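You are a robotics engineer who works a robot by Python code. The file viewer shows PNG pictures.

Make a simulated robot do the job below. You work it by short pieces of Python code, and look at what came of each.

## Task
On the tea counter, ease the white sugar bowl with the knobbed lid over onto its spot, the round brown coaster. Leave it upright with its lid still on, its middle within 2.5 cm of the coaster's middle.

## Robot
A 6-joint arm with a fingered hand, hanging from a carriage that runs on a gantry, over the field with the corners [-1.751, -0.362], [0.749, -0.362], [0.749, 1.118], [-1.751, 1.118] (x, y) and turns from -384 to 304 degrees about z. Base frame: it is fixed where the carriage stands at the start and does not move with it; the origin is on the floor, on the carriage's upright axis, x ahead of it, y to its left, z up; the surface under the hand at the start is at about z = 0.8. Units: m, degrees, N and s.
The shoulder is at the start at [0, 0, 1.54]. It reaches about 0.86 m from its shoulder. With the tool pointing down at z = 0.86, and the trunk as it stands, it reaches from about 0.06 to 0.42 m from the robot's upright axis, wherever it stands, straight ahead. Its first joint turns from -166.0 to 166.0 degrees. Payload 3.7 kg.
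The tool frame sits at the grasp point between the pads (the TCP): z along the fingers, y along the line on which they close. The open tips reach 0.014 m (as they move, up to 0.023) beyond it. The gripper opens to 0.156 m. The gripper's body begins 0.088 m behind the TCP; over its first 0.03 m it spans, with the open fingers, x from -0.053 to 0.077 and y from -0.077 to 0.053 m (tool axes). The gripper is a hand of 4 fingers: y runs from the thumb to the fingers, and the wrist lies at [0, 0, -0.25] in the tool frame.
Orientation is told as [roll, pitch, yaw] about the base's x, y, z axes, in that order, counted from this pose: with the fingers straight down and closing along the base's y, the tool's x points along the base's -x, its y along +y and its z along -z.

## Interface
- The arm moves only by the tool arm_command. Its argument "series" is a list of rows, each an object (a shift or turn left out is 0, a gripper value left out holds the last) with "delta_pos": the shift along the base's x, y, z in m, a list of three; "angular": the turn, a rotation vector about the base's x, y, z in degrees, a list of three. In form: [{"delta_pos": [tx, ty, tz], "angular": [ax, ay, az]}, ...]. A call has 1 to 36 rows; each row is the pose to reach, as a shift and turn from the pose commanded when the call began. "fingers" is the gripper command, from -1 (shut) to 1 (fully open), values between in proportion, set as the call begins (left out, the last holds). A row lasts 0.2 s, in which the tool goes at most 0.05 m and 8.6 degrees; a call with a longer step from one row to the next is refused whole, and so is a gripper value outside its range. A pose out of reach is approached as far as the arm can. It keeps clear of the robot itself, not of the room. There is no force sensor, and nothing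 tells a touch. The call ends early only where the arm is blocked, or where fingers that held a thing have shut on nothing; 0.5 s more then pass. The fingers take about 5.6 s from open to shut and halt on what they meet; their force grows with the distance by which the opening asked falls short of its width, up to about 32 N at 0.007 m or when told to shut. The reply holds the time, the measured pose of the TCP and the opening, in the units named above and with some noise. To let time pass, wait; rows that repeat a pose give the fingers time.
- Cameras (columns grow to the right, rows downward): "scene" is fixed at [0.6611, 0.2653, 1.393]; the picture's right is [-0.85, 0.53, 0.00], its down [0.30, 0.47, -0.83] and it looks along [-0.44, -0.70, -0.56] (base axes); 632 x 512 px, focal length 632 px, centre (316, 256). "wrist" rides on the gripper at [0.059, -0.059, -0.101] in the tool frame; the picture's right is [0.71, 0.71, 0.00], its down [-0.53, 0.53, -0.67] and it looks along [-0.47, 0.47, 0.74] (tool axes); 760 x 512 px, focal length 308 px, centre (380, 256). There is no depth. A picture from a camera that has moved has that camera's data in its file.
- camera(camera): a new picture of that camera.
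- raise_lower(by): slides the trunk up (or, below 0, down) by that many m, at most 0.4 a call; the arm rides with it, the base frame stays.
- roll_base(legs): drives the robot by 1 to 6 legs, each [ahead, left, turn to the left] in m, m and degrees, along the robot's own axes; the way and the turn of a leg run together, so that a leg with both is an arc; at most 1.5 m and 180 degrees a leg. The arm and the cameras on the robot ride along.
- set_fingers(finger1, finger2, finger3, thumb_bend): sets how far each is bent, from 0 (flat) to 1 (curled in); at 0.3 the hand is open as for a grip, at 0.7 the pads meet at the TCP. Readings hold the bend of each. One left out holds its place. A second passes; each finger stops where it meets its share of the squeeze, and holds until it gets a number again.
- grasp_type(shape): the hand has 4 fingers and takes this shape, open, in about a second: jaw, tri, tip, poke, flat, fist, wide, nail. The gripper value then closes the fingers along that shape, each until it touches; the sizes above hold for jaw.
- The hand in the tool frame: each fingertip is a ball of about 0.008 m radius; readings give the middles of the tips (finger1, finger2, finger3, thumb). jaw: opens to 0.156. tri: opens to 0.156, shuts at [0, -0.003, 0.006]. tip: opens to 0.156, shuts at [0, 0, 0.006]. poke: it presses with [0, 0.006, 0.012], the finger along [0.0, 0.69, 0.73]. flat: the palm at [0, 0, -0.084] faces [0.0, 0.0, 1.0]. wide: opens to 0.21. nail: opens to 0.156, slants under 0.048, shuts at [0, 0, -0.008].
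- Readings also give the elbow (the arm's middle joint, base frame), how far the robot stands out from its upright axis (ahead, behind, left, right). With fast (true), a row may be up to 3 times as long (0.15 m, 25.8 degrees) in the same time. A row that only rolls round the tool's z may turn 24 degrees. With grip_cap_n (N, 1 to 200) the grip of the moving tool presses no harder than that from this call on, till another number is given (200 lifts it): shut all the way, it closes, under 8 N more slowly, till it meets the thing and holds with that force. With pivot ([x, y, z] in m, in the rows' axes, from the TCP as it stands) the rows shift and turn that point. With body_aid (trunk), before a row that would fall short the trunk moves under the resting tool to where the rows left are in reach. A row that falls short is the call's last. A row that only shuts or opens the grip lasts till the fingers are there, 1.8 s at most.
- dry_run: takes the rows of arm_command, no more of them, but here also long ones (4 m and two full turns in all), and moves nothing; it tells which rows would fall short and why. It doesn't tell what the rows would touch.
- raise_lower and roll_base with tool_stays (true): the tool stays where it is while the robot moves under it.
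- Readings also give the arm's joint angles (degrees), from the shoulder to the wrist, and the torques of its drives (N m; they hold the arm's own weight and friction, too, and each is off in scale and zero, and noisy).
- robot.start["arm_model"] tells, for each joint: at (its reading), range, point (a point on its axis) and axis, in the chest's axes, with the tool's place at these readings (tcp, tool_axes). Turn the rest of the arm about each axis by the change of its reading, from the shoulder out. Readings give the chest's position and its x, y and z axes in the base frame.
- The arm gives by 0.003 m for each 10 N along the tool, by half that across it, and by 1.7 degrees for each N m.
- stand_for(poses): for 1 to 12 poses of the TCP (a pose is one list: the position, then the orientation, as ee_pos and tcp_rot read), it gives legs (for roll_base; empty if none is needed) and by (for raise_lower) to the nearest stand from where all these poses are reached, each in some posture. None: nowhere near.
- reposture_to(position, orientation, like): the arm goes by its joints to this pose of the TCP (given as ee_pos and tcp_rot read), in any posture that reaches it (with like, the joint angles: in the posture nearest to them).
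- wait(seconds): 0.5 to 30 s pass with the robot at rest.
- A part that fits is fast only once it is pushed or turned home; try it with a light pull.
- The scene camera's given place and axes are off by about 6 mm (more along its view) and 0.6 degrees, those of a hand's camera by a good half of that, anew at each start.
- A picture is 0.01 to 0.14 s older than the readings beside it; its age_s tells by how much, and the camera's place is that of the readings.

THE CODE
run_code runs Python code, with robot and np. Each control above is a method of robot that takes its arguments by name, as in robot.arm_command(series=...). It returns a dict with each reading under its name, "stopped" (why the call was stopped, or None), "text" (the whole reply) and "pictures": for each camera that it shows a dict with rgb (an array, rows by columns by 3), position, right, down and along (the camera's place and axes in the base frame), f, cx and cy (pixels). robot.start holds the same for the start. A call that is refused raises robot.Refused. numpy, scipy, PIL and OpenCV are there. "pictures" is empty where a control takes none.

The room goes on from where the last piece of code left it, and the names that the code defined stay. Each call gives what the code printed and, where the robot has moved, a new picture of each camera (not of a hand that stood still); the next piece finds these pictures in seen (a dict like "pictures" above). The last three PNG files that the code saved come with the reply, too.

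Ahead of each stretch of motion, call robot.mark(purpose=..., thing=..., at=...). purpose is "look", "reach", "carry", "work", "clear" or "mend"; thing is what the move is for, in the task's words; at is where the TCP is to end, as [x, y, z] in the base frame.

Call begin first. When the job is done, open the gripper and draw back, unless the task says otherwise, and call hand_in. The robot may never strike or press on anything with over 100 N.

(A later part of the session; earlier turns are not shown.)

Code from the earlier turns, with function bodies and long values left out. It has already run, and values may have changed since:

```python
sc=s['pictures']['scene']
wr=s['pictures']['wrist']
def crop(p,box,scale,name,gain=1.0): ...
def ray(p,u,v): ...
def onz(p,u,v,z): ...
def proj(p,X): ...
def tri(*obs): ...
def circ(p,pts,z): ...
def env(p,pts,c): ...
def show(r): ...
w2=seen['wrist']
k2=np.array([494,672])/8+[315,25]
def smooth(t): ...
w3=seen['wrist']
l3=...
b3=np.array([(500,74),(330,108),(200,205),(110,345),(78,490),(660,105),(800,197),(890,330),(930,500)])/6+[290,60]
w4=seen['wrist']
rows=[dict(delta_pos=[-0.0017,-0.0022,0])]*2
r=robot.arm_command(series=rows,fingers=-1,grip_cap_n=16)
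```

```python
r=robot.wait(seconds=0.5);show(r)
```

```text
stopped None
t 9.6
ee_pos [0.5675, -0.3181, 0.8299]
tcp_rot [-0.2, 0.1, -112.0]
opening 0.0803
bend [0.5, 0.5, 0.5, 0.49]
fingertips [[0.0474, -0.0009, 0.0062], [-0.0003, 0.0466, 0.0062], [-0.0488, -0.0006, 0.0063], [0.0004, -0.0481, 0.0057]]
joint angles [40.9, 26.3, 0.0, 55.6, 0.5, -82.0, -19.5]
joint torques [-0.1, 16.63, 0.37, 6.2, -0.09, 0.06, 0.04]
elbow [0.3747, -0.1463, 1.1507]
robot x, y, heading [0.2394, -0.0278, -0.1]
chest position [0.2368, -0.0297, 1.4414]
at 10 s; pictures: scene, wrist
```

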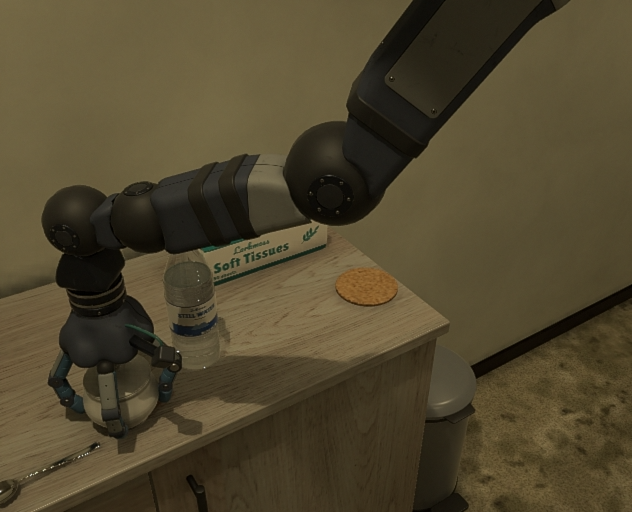

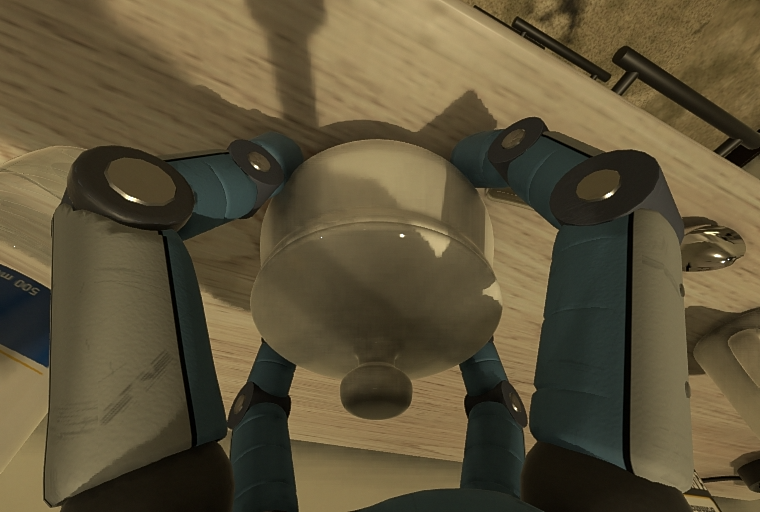

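```python
from scipy.interpolate import CubicSpline
c=robot.camera(camera='wrist');print(c['text'][:400])
P=np.array([0.5682,-0.318,0.830])
B=np.array([0.452,-0.367])
W=np.array([P+[0,0,0.03],[0.556,-0.288,0.885],[0.515,-0.243,0.89],[0.45,-0.222,0.89],[0.37,-0.238,0.89],[0.27,-0.298,0.89],[0.19,-0.353,0.885],[0.164,-0.370,0.868]])
u=np.r_[0,np.cumsum(np.linalg.norm(np.diff(W,axis=0),axis=1))];sp=CubicSpline(u,W,bc_type='natural')
M=26
path=[sp(u[-1]*smooth(i/M)) for i in range(1,M+1)]
for q in path:
    f=[q[:2]+0.068*np.array([np.cos(a),np.sin(a)]) for a in np.radians([68,158,248,338])]
    print(q.round(3),round(min(np.linalg.norm(x-B) for x in f)-0.033-0.014,3),round(np.linalg.norm(q[:2]-B)-0.033-0.055,3))
print(robot.dry_run(series=[dict(delta_pos=[0,0,0.03])]+[dict(delta_pos=list(q-P)) for q in path]+[dict(delta_pos=list(np.array([0.164,-0.37,0.833])-P)),dict(delta_pos=list(np.array([0.164,-0.37,0.96])-P))])['text'])
```

```text
taken
[ 0.568 -0.316  0.862] 0.044 0.038
[ 0.566 -0.312  0.866] 0.042 0.039
[ 0.564 -0.305  0.873] 0.039 0.04
[ 0.56  -0.295  0.881] 0.036 0.041
[ 0.552 -0.282  0.888] 0.031 0.044
[ 0.541 -0.267  0.891] 0.027 0.046
[ 0.525 -0.251  0.891] 0.024 0.049
[ 0.505 -0.237  0.89 ] 0.025 0.052
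[ 0.481 -0.227  0.89 ] 0.03 0.055
[ 0.455 -0.222  0.89 ] 0.038 0.057
[ 0.427 -0.223  0.89 ] 0.049 0.058
[ 0.399 -0.228  0.89 ] 0.062 0.061
[ 0.371 -0.237  0.89 ] 0.059 0.065
[ 0.345 -0.25   0.889] 0.055 0.071
[ 0.321 -0.264  0.889] 0.056 0.079
[ 0.297 -0.279  0.889] 0.064 0.09
[ 0.275 -0.295  0.89 ] 0.076 0.103
[ 0.254 -0.31   0.891] 0.092 0.119
[ 0.234 -0.323  0.893] 0.109 0.135
[ 0.216 -0.336  0.892] 0.126 0.15
[ 0.2   -0.346  0.889] 0.142 0.165
[ 0.187 -0.355  0.884] 0.155 0.177
[ 0.177 -0.361  0.878] 0.165 0.187
[ 0.17  -0.366  0.873] 0.173 0.194
[ 0.166 -0.369  0.869] 0.178 0.198
[ 0.164 -0.37   0.868] 0.18 0.2
would fall short: row 29 (row 29: joint 5 at its end (1 is at the shoulder); short by 0.018 m and 0.0 degrees; the last pose is in reach with the trunk moved by 0.05 m; with body_aid the robot looks for a place from which the rows are in reach)
fingertips at the last pose, as now bent (base frame): [[0.182, -0.327, 0.955], [0.208, -0.388, 0.955], [0.147, -0.415, 0.955], [0.12, -0.352, 0.955]]
at 10 s; pictures: scene, wrist
```

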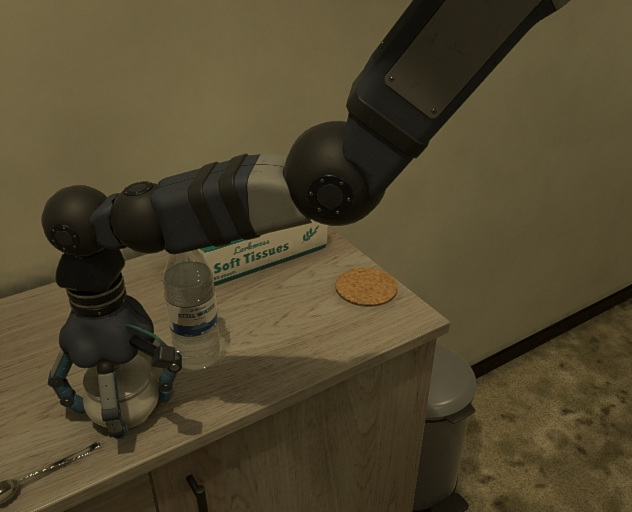

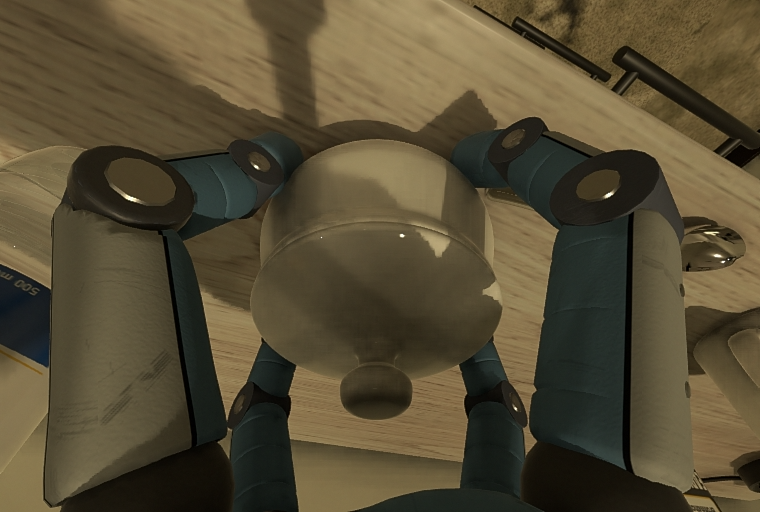

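```python
w5=seen['wrist']
robot.mark(purpose='carry',thing='white sugar bowl',at=[0.164,-0.370,0.835])
r=robot.arm_command(series=[dict(delta_pos=[0,0,z]) for z in (0.004,0.012,0.022,0.03)]);show(r)
```

```text
stopped None
t 10.8
ee_pos [0.569, -0.3174, 0.86]
tcp_rot [-0.1, 0.1, -112.0]
opening 0.08
bend [0.5, 0.5, 0.5, 0.49]
fingertips [[0.0474, -0.0009, 0.0062], [-0.0003, 0.0466, 0.0062], [-0.0488, -0.0006, 0.0063], [0.0004, -0.0481, 0.0057]]
joint angles [40.7, 24.9, 0.0, 64.7, 1.8, -89.6, -20.5]
joint torques [-0.14, 17.02, -0.19, 7.29, 0.04, -0.03, -0.02]
elbow [0.3708, -0.1425, 1.147]
robot x, y, heading [0.2394, -0.0278, -0.1]
chest position [0.2368, -0.0297, 1.4415]
at 11 s; pictures: scene, wrist
```

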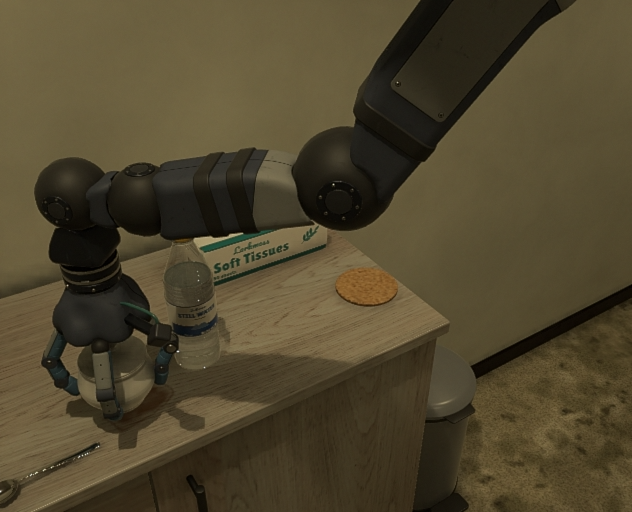

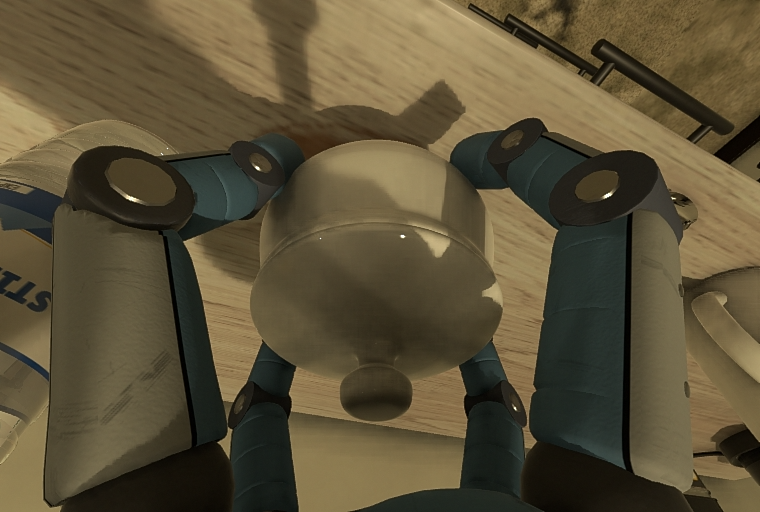

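```python
P1=P+[0,0,0.03]
r=robot.arm_command(series=[dict(delta_pos=[float(x) for x in q-P1]) for q in path]);show(r)
```

```text
stopped None
t 16.3
ee_pos [0.1651, -0.371, 0.8687]
tcp_rot [-0.1, 0.1, -112.0]
opening 0.0796
bend [0.5, 0.5, 0.5, 0.49]
fingertips [[0.0473, 0.001, 0.0061], [0.0001, 0.0482, 0.006], [-0.0475, 0.0015, 0.0059], [0.0003, -0.0473, 0.0063]]
joint angles [102.1, 7.9, 0.0, 91.7, -0.1, -99.6, -80.0]
joint torques [-0.09, 11.1, 0.21, 7.55, -0.21, -0.06, 0.07]
elbow [0.2191, -0.1079, 1.1095]
robot x, y, heading [0.2394, -0.0278, -0.1]
chest position [0.2369, -0.0298, 1.4415]
at 16 s; pictures: scene, wrist
```

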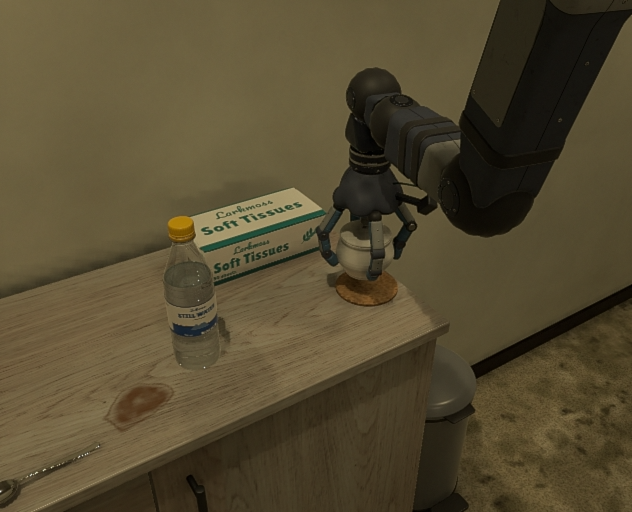

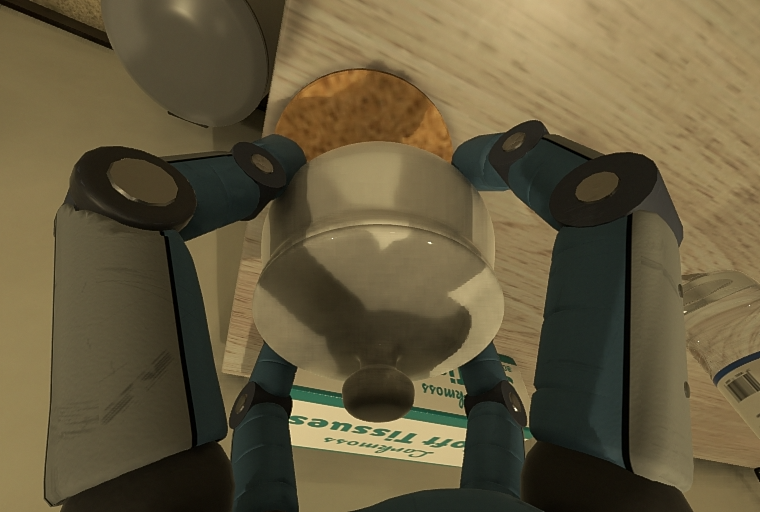

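```python
w6=seen['wrist'];s6=seen['scene']
crop(w6,(255,50,475,190),5,'a.png',1.2)
crop(s6,(300,190,430,320),7,'b.png',1.5)
cw=[(276,131),(286,108),(304,88),(330,74),(360,69),(390,74),(418,89),(439,111),(452,142)]
for z in (0.80,0.804,0.808): print(z,circ(w6,cw,z))
print('knob',onz(w6,378.5,393.5,0.8905+0.0385), 'before',onz(w5,376,391,0.891))
```

```text
0.8 (array([ 0.1564, -0.3748,  0.0523]), np.float64(0.0001))
0.804 (array([ 0.1558, -0.3729,  0.051 ]), np.float64(0.0001))
0.808 (array([ 0.1553, -0.3709,  0.0498]), np.float64(0.0001))
knob [ 0.16734312 -0.37728484  0.929     ] before [ 0.56862985 -0.31986295  0.891     ]
at 16 s; pictures: a.png, b.png
```

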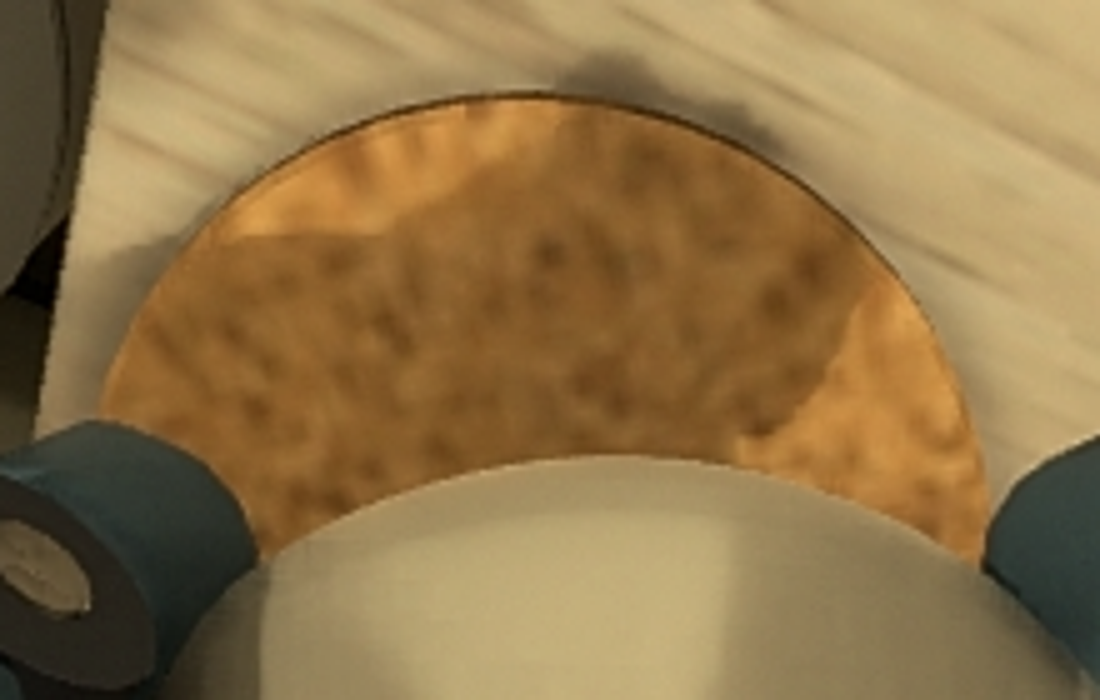

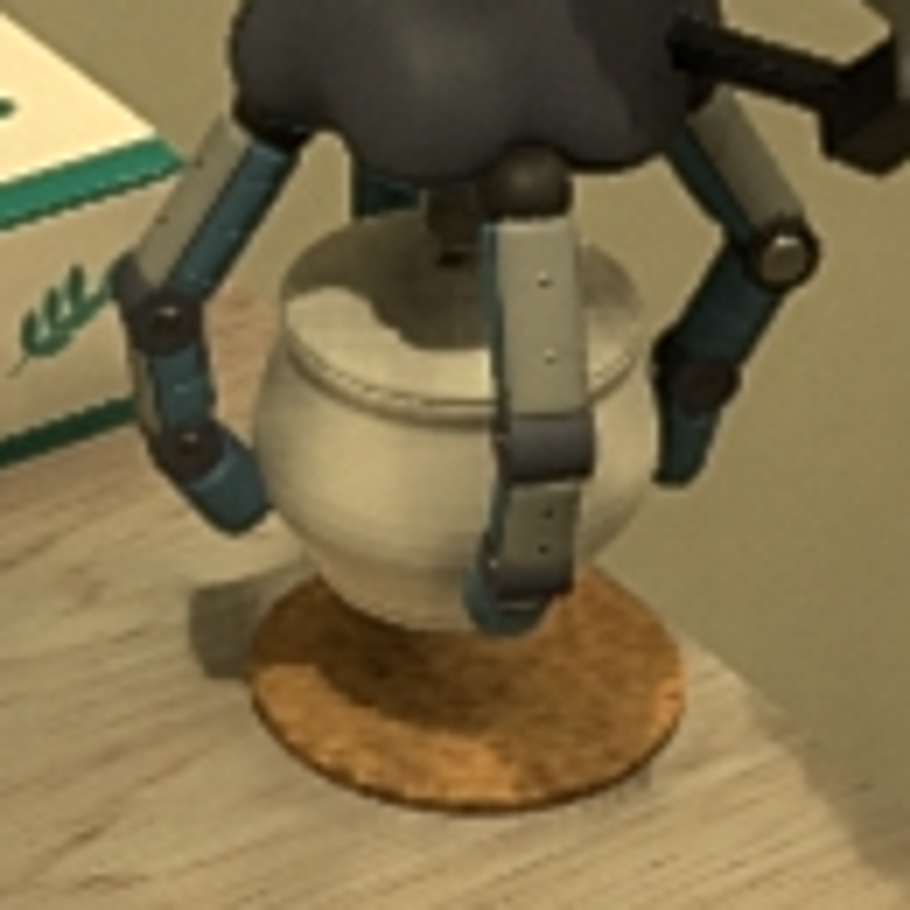

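```python
robot.mark(purpose='carry',thing='white sugar bowl',at=[0.155,-0.369,0.8335])
d=np.array([-0.009,0.001,0.8333-0.868]);n=8
rows=[dict(delta_pos=[d[0]*smooth(min(1,i/5)),d[1]*smooth(min(1,i/5)),d[2]*smooth(i/n)]) for i in range(1,n+1)]
r=robot.arm_command(series=rows);show(r)
```

```text
stopped None
t 18.2
ee_pos [0.1553, -0.3698, 0.8349]
tcp_rot [-0.1, 0.0, -112.0]
opening 0.0793
bend [0.5, 0.5, 0.5, 0.5]
fingertips [[0.0473, 0.001, 0.0061], [0.0001, 0.0482, 0.006], [-0.0475, 0.0015, 0.0059], [0.0003, -0.0473, 0.0063]]
joint angles [103.6, 8.2, 0.0, 84.0, -0.3, -92.2, -81.3]
joint torques [-0.55, 10.12, 0.1, 6.97, 0.04, -0.02, -0.04]
elbow [0.2161, -0.1103, 1.1109]
robot x, y, heading [0.2394, -0.0278, -0.1]
chest position [0.2369, -0.0298, 1.4416]
at 18 s; pictures: scene, wrist
```

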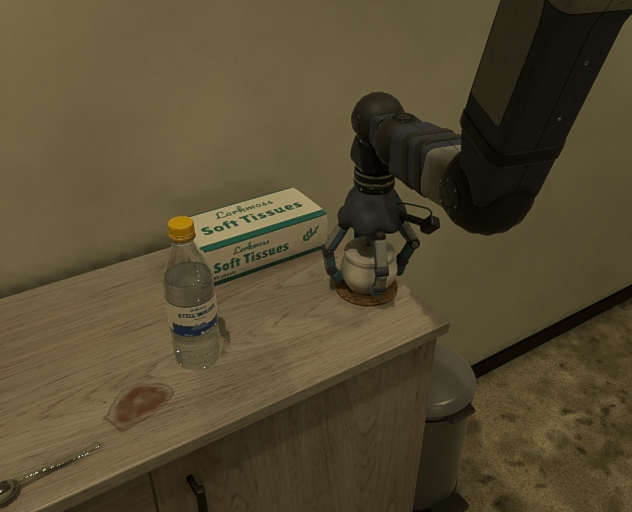

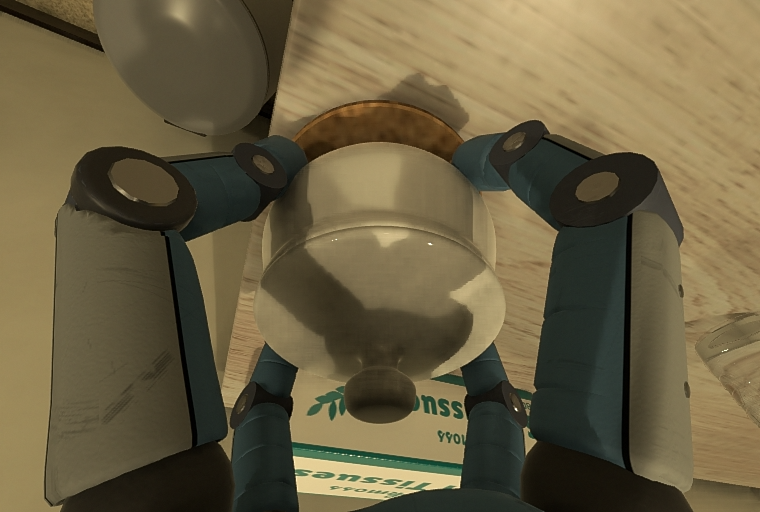

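```python
robot.mark(purpose='clear',thing='white sugar bowl',at=[0.155,-0.369,0.99])
r=robot.arm_command(series=[dict(delta_pos=[0,0,0])],fingers=0.6);show(r)
```

```text
stopped None
t 20.2
ee_pos [0.1561, -0.3687, 0.8351]
tcp_rot [-0.1, 0.0, -112.0]
opening 0.1215
bend [0.38, 0.38, 0.38, 0.39]
fingertips [[0.0703, 0.0003, 0.0061], [0.0006, 0.0696, 0.0057], [-0.0704, 0.0001, 0.0066], [-0.0001, -0.0692, 0.0058]]
joint angles [103.7, 8.2, 0.0, 83.8, -0.6, -92.0, -81.0]
joint torques [-0.25, 10.4, -0.09, 6.1, -0.07, -0.03, -0.07]
elbow [0.2161, -0.1103, 1.1109]
robot x, y, heading [0.2394, -0.0278, -0.1]
chest position [0.2369, -0.0298, 1.4415]
at 20 s; pictures: scene, wrist
```

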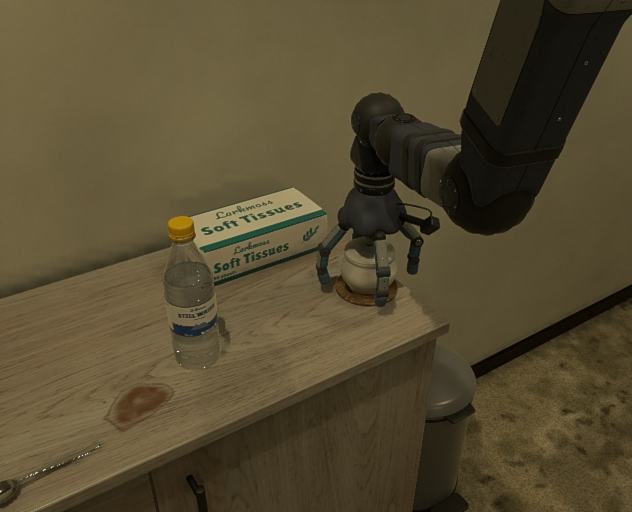

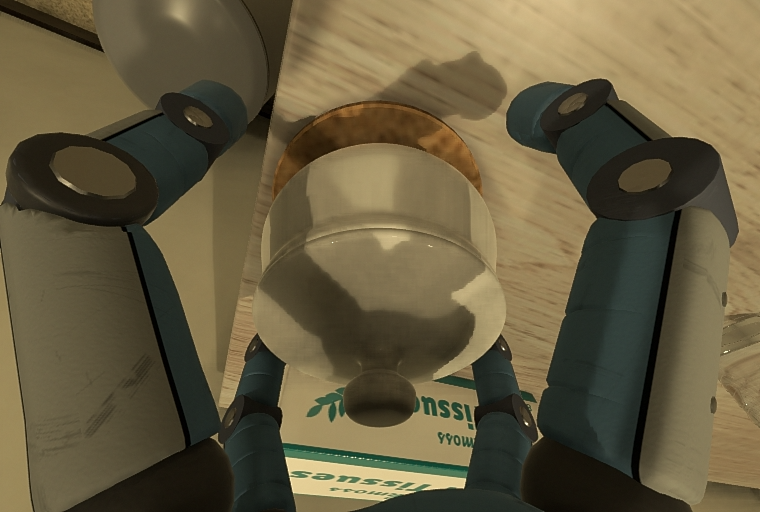

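```python
r=robot.raise_lower(by=0.16);show(r)
w7=robot.camera(camera='wrist')['pictures']['wrist'];s7=robot.camera(camera='scene')['pictures']['scene']
crop(s7,(310,210,430,320),8,'a.png',1.5)
crop(w7,(300,20,460,190),6,'b.png',1.2)
```

```text
stopped None
t 22.8
ee_pos [0.1558, -0.3695, 0.9937]
tcp_rot [-0.1, 0.1, -112.0]
opening 0.1215
bend [0.38, 0.38, 0.38, 0.39]
fingertips [[0.0703, 0.0003, 0.0061], [0.0006, 0.0696, 0.0057], [-0.0704, 0.0001, 0.0066], [-0.0001, -0.0692, 0.0058]]
joint angles [103.6, 8.3, 0.0, 83.7, -0.3, -92.0, -81.3]
joint torques [0.13, 9.55, 0.05, 6.47, -0.18, -0.11, 0.03]
elbow [0.2196, -0.1097, 1.2699]
robot x, y, heading [0.2394, -0.0278, -0.1]
chest position [0.2378, -0.0284, 1.6004]
at 23 s; pictures: scene, wrist, a.png, b.png
```

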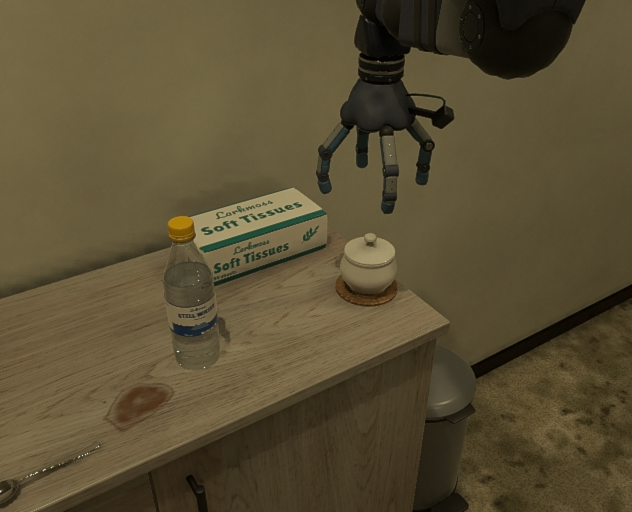

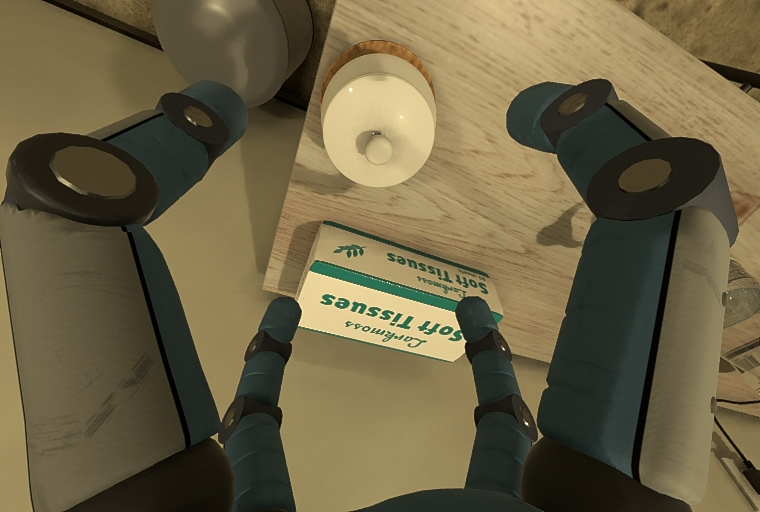

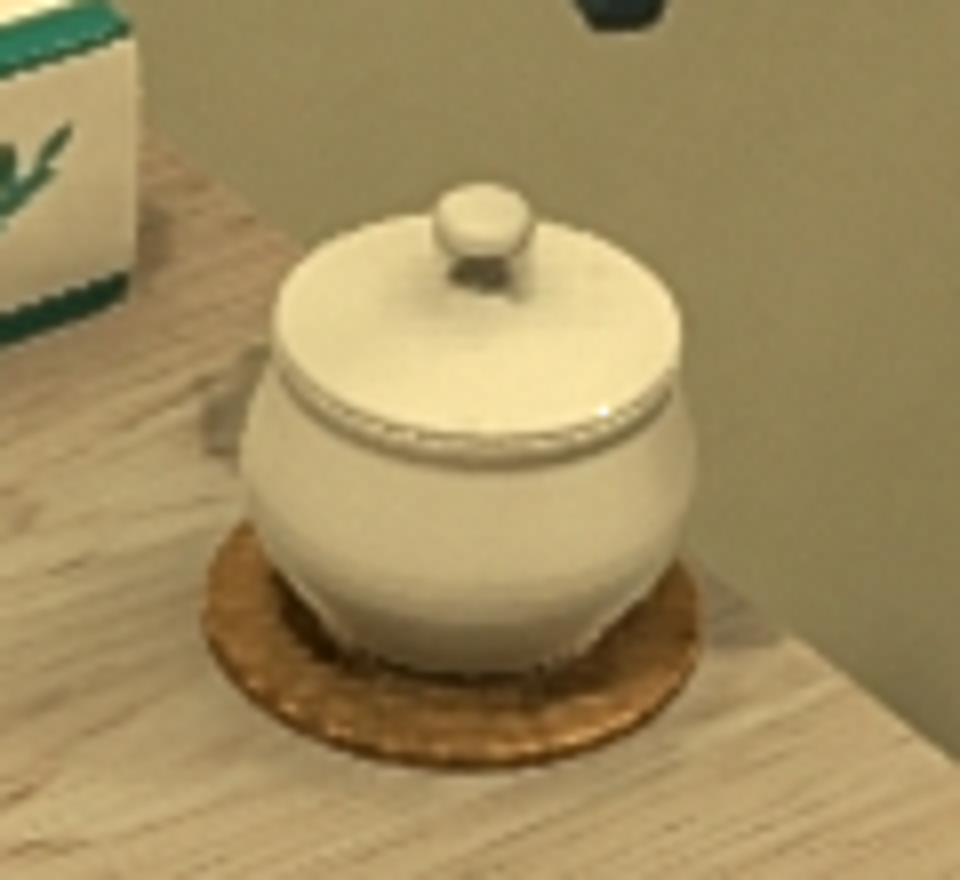

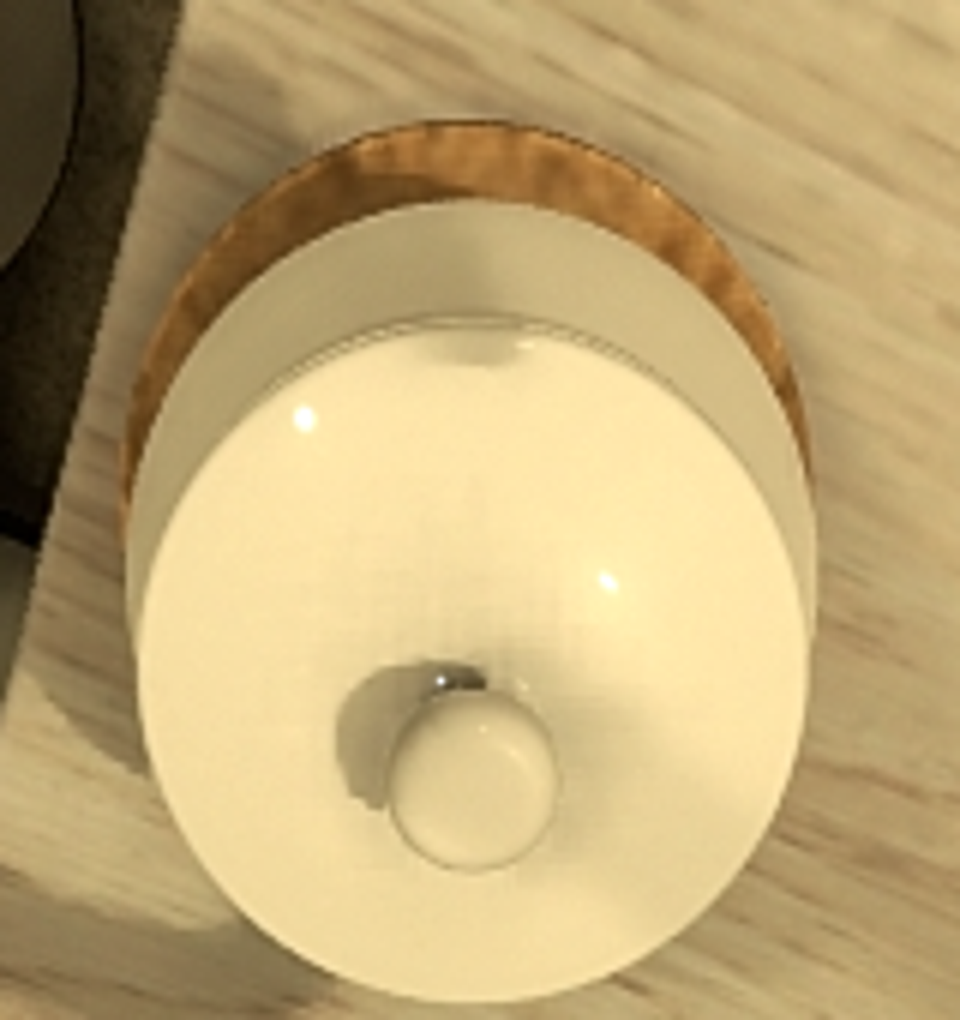

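```python
c7=np.array([(123,460),(150,350),(230,225),(340,148),(470,122),(600,150),(710,235),(785,350),(812,470)])/6+[300,20]
l7=np.array([(470,326),(300,378),(185,500),(137,660),(180,850),(300,965),(470,1003),(640,960),(765,830),(808,650),(765,495),(640,372)])/6+[300,20]
a=circ(w7,c7,0.806)[0];b=circ(w7,l7,0.874)[0];print(a,b,np.linalg.norm(a[:2]-b[:2]))
```

```text
[ 0.1537 -0.3713  0.0501] [ 0.1541 -0.3701  0.0398] 0.001264911064067379
at 23 s; pictures: none, as the robot has not moved
```

Request:
hand_in()

```text
Handed in.
```

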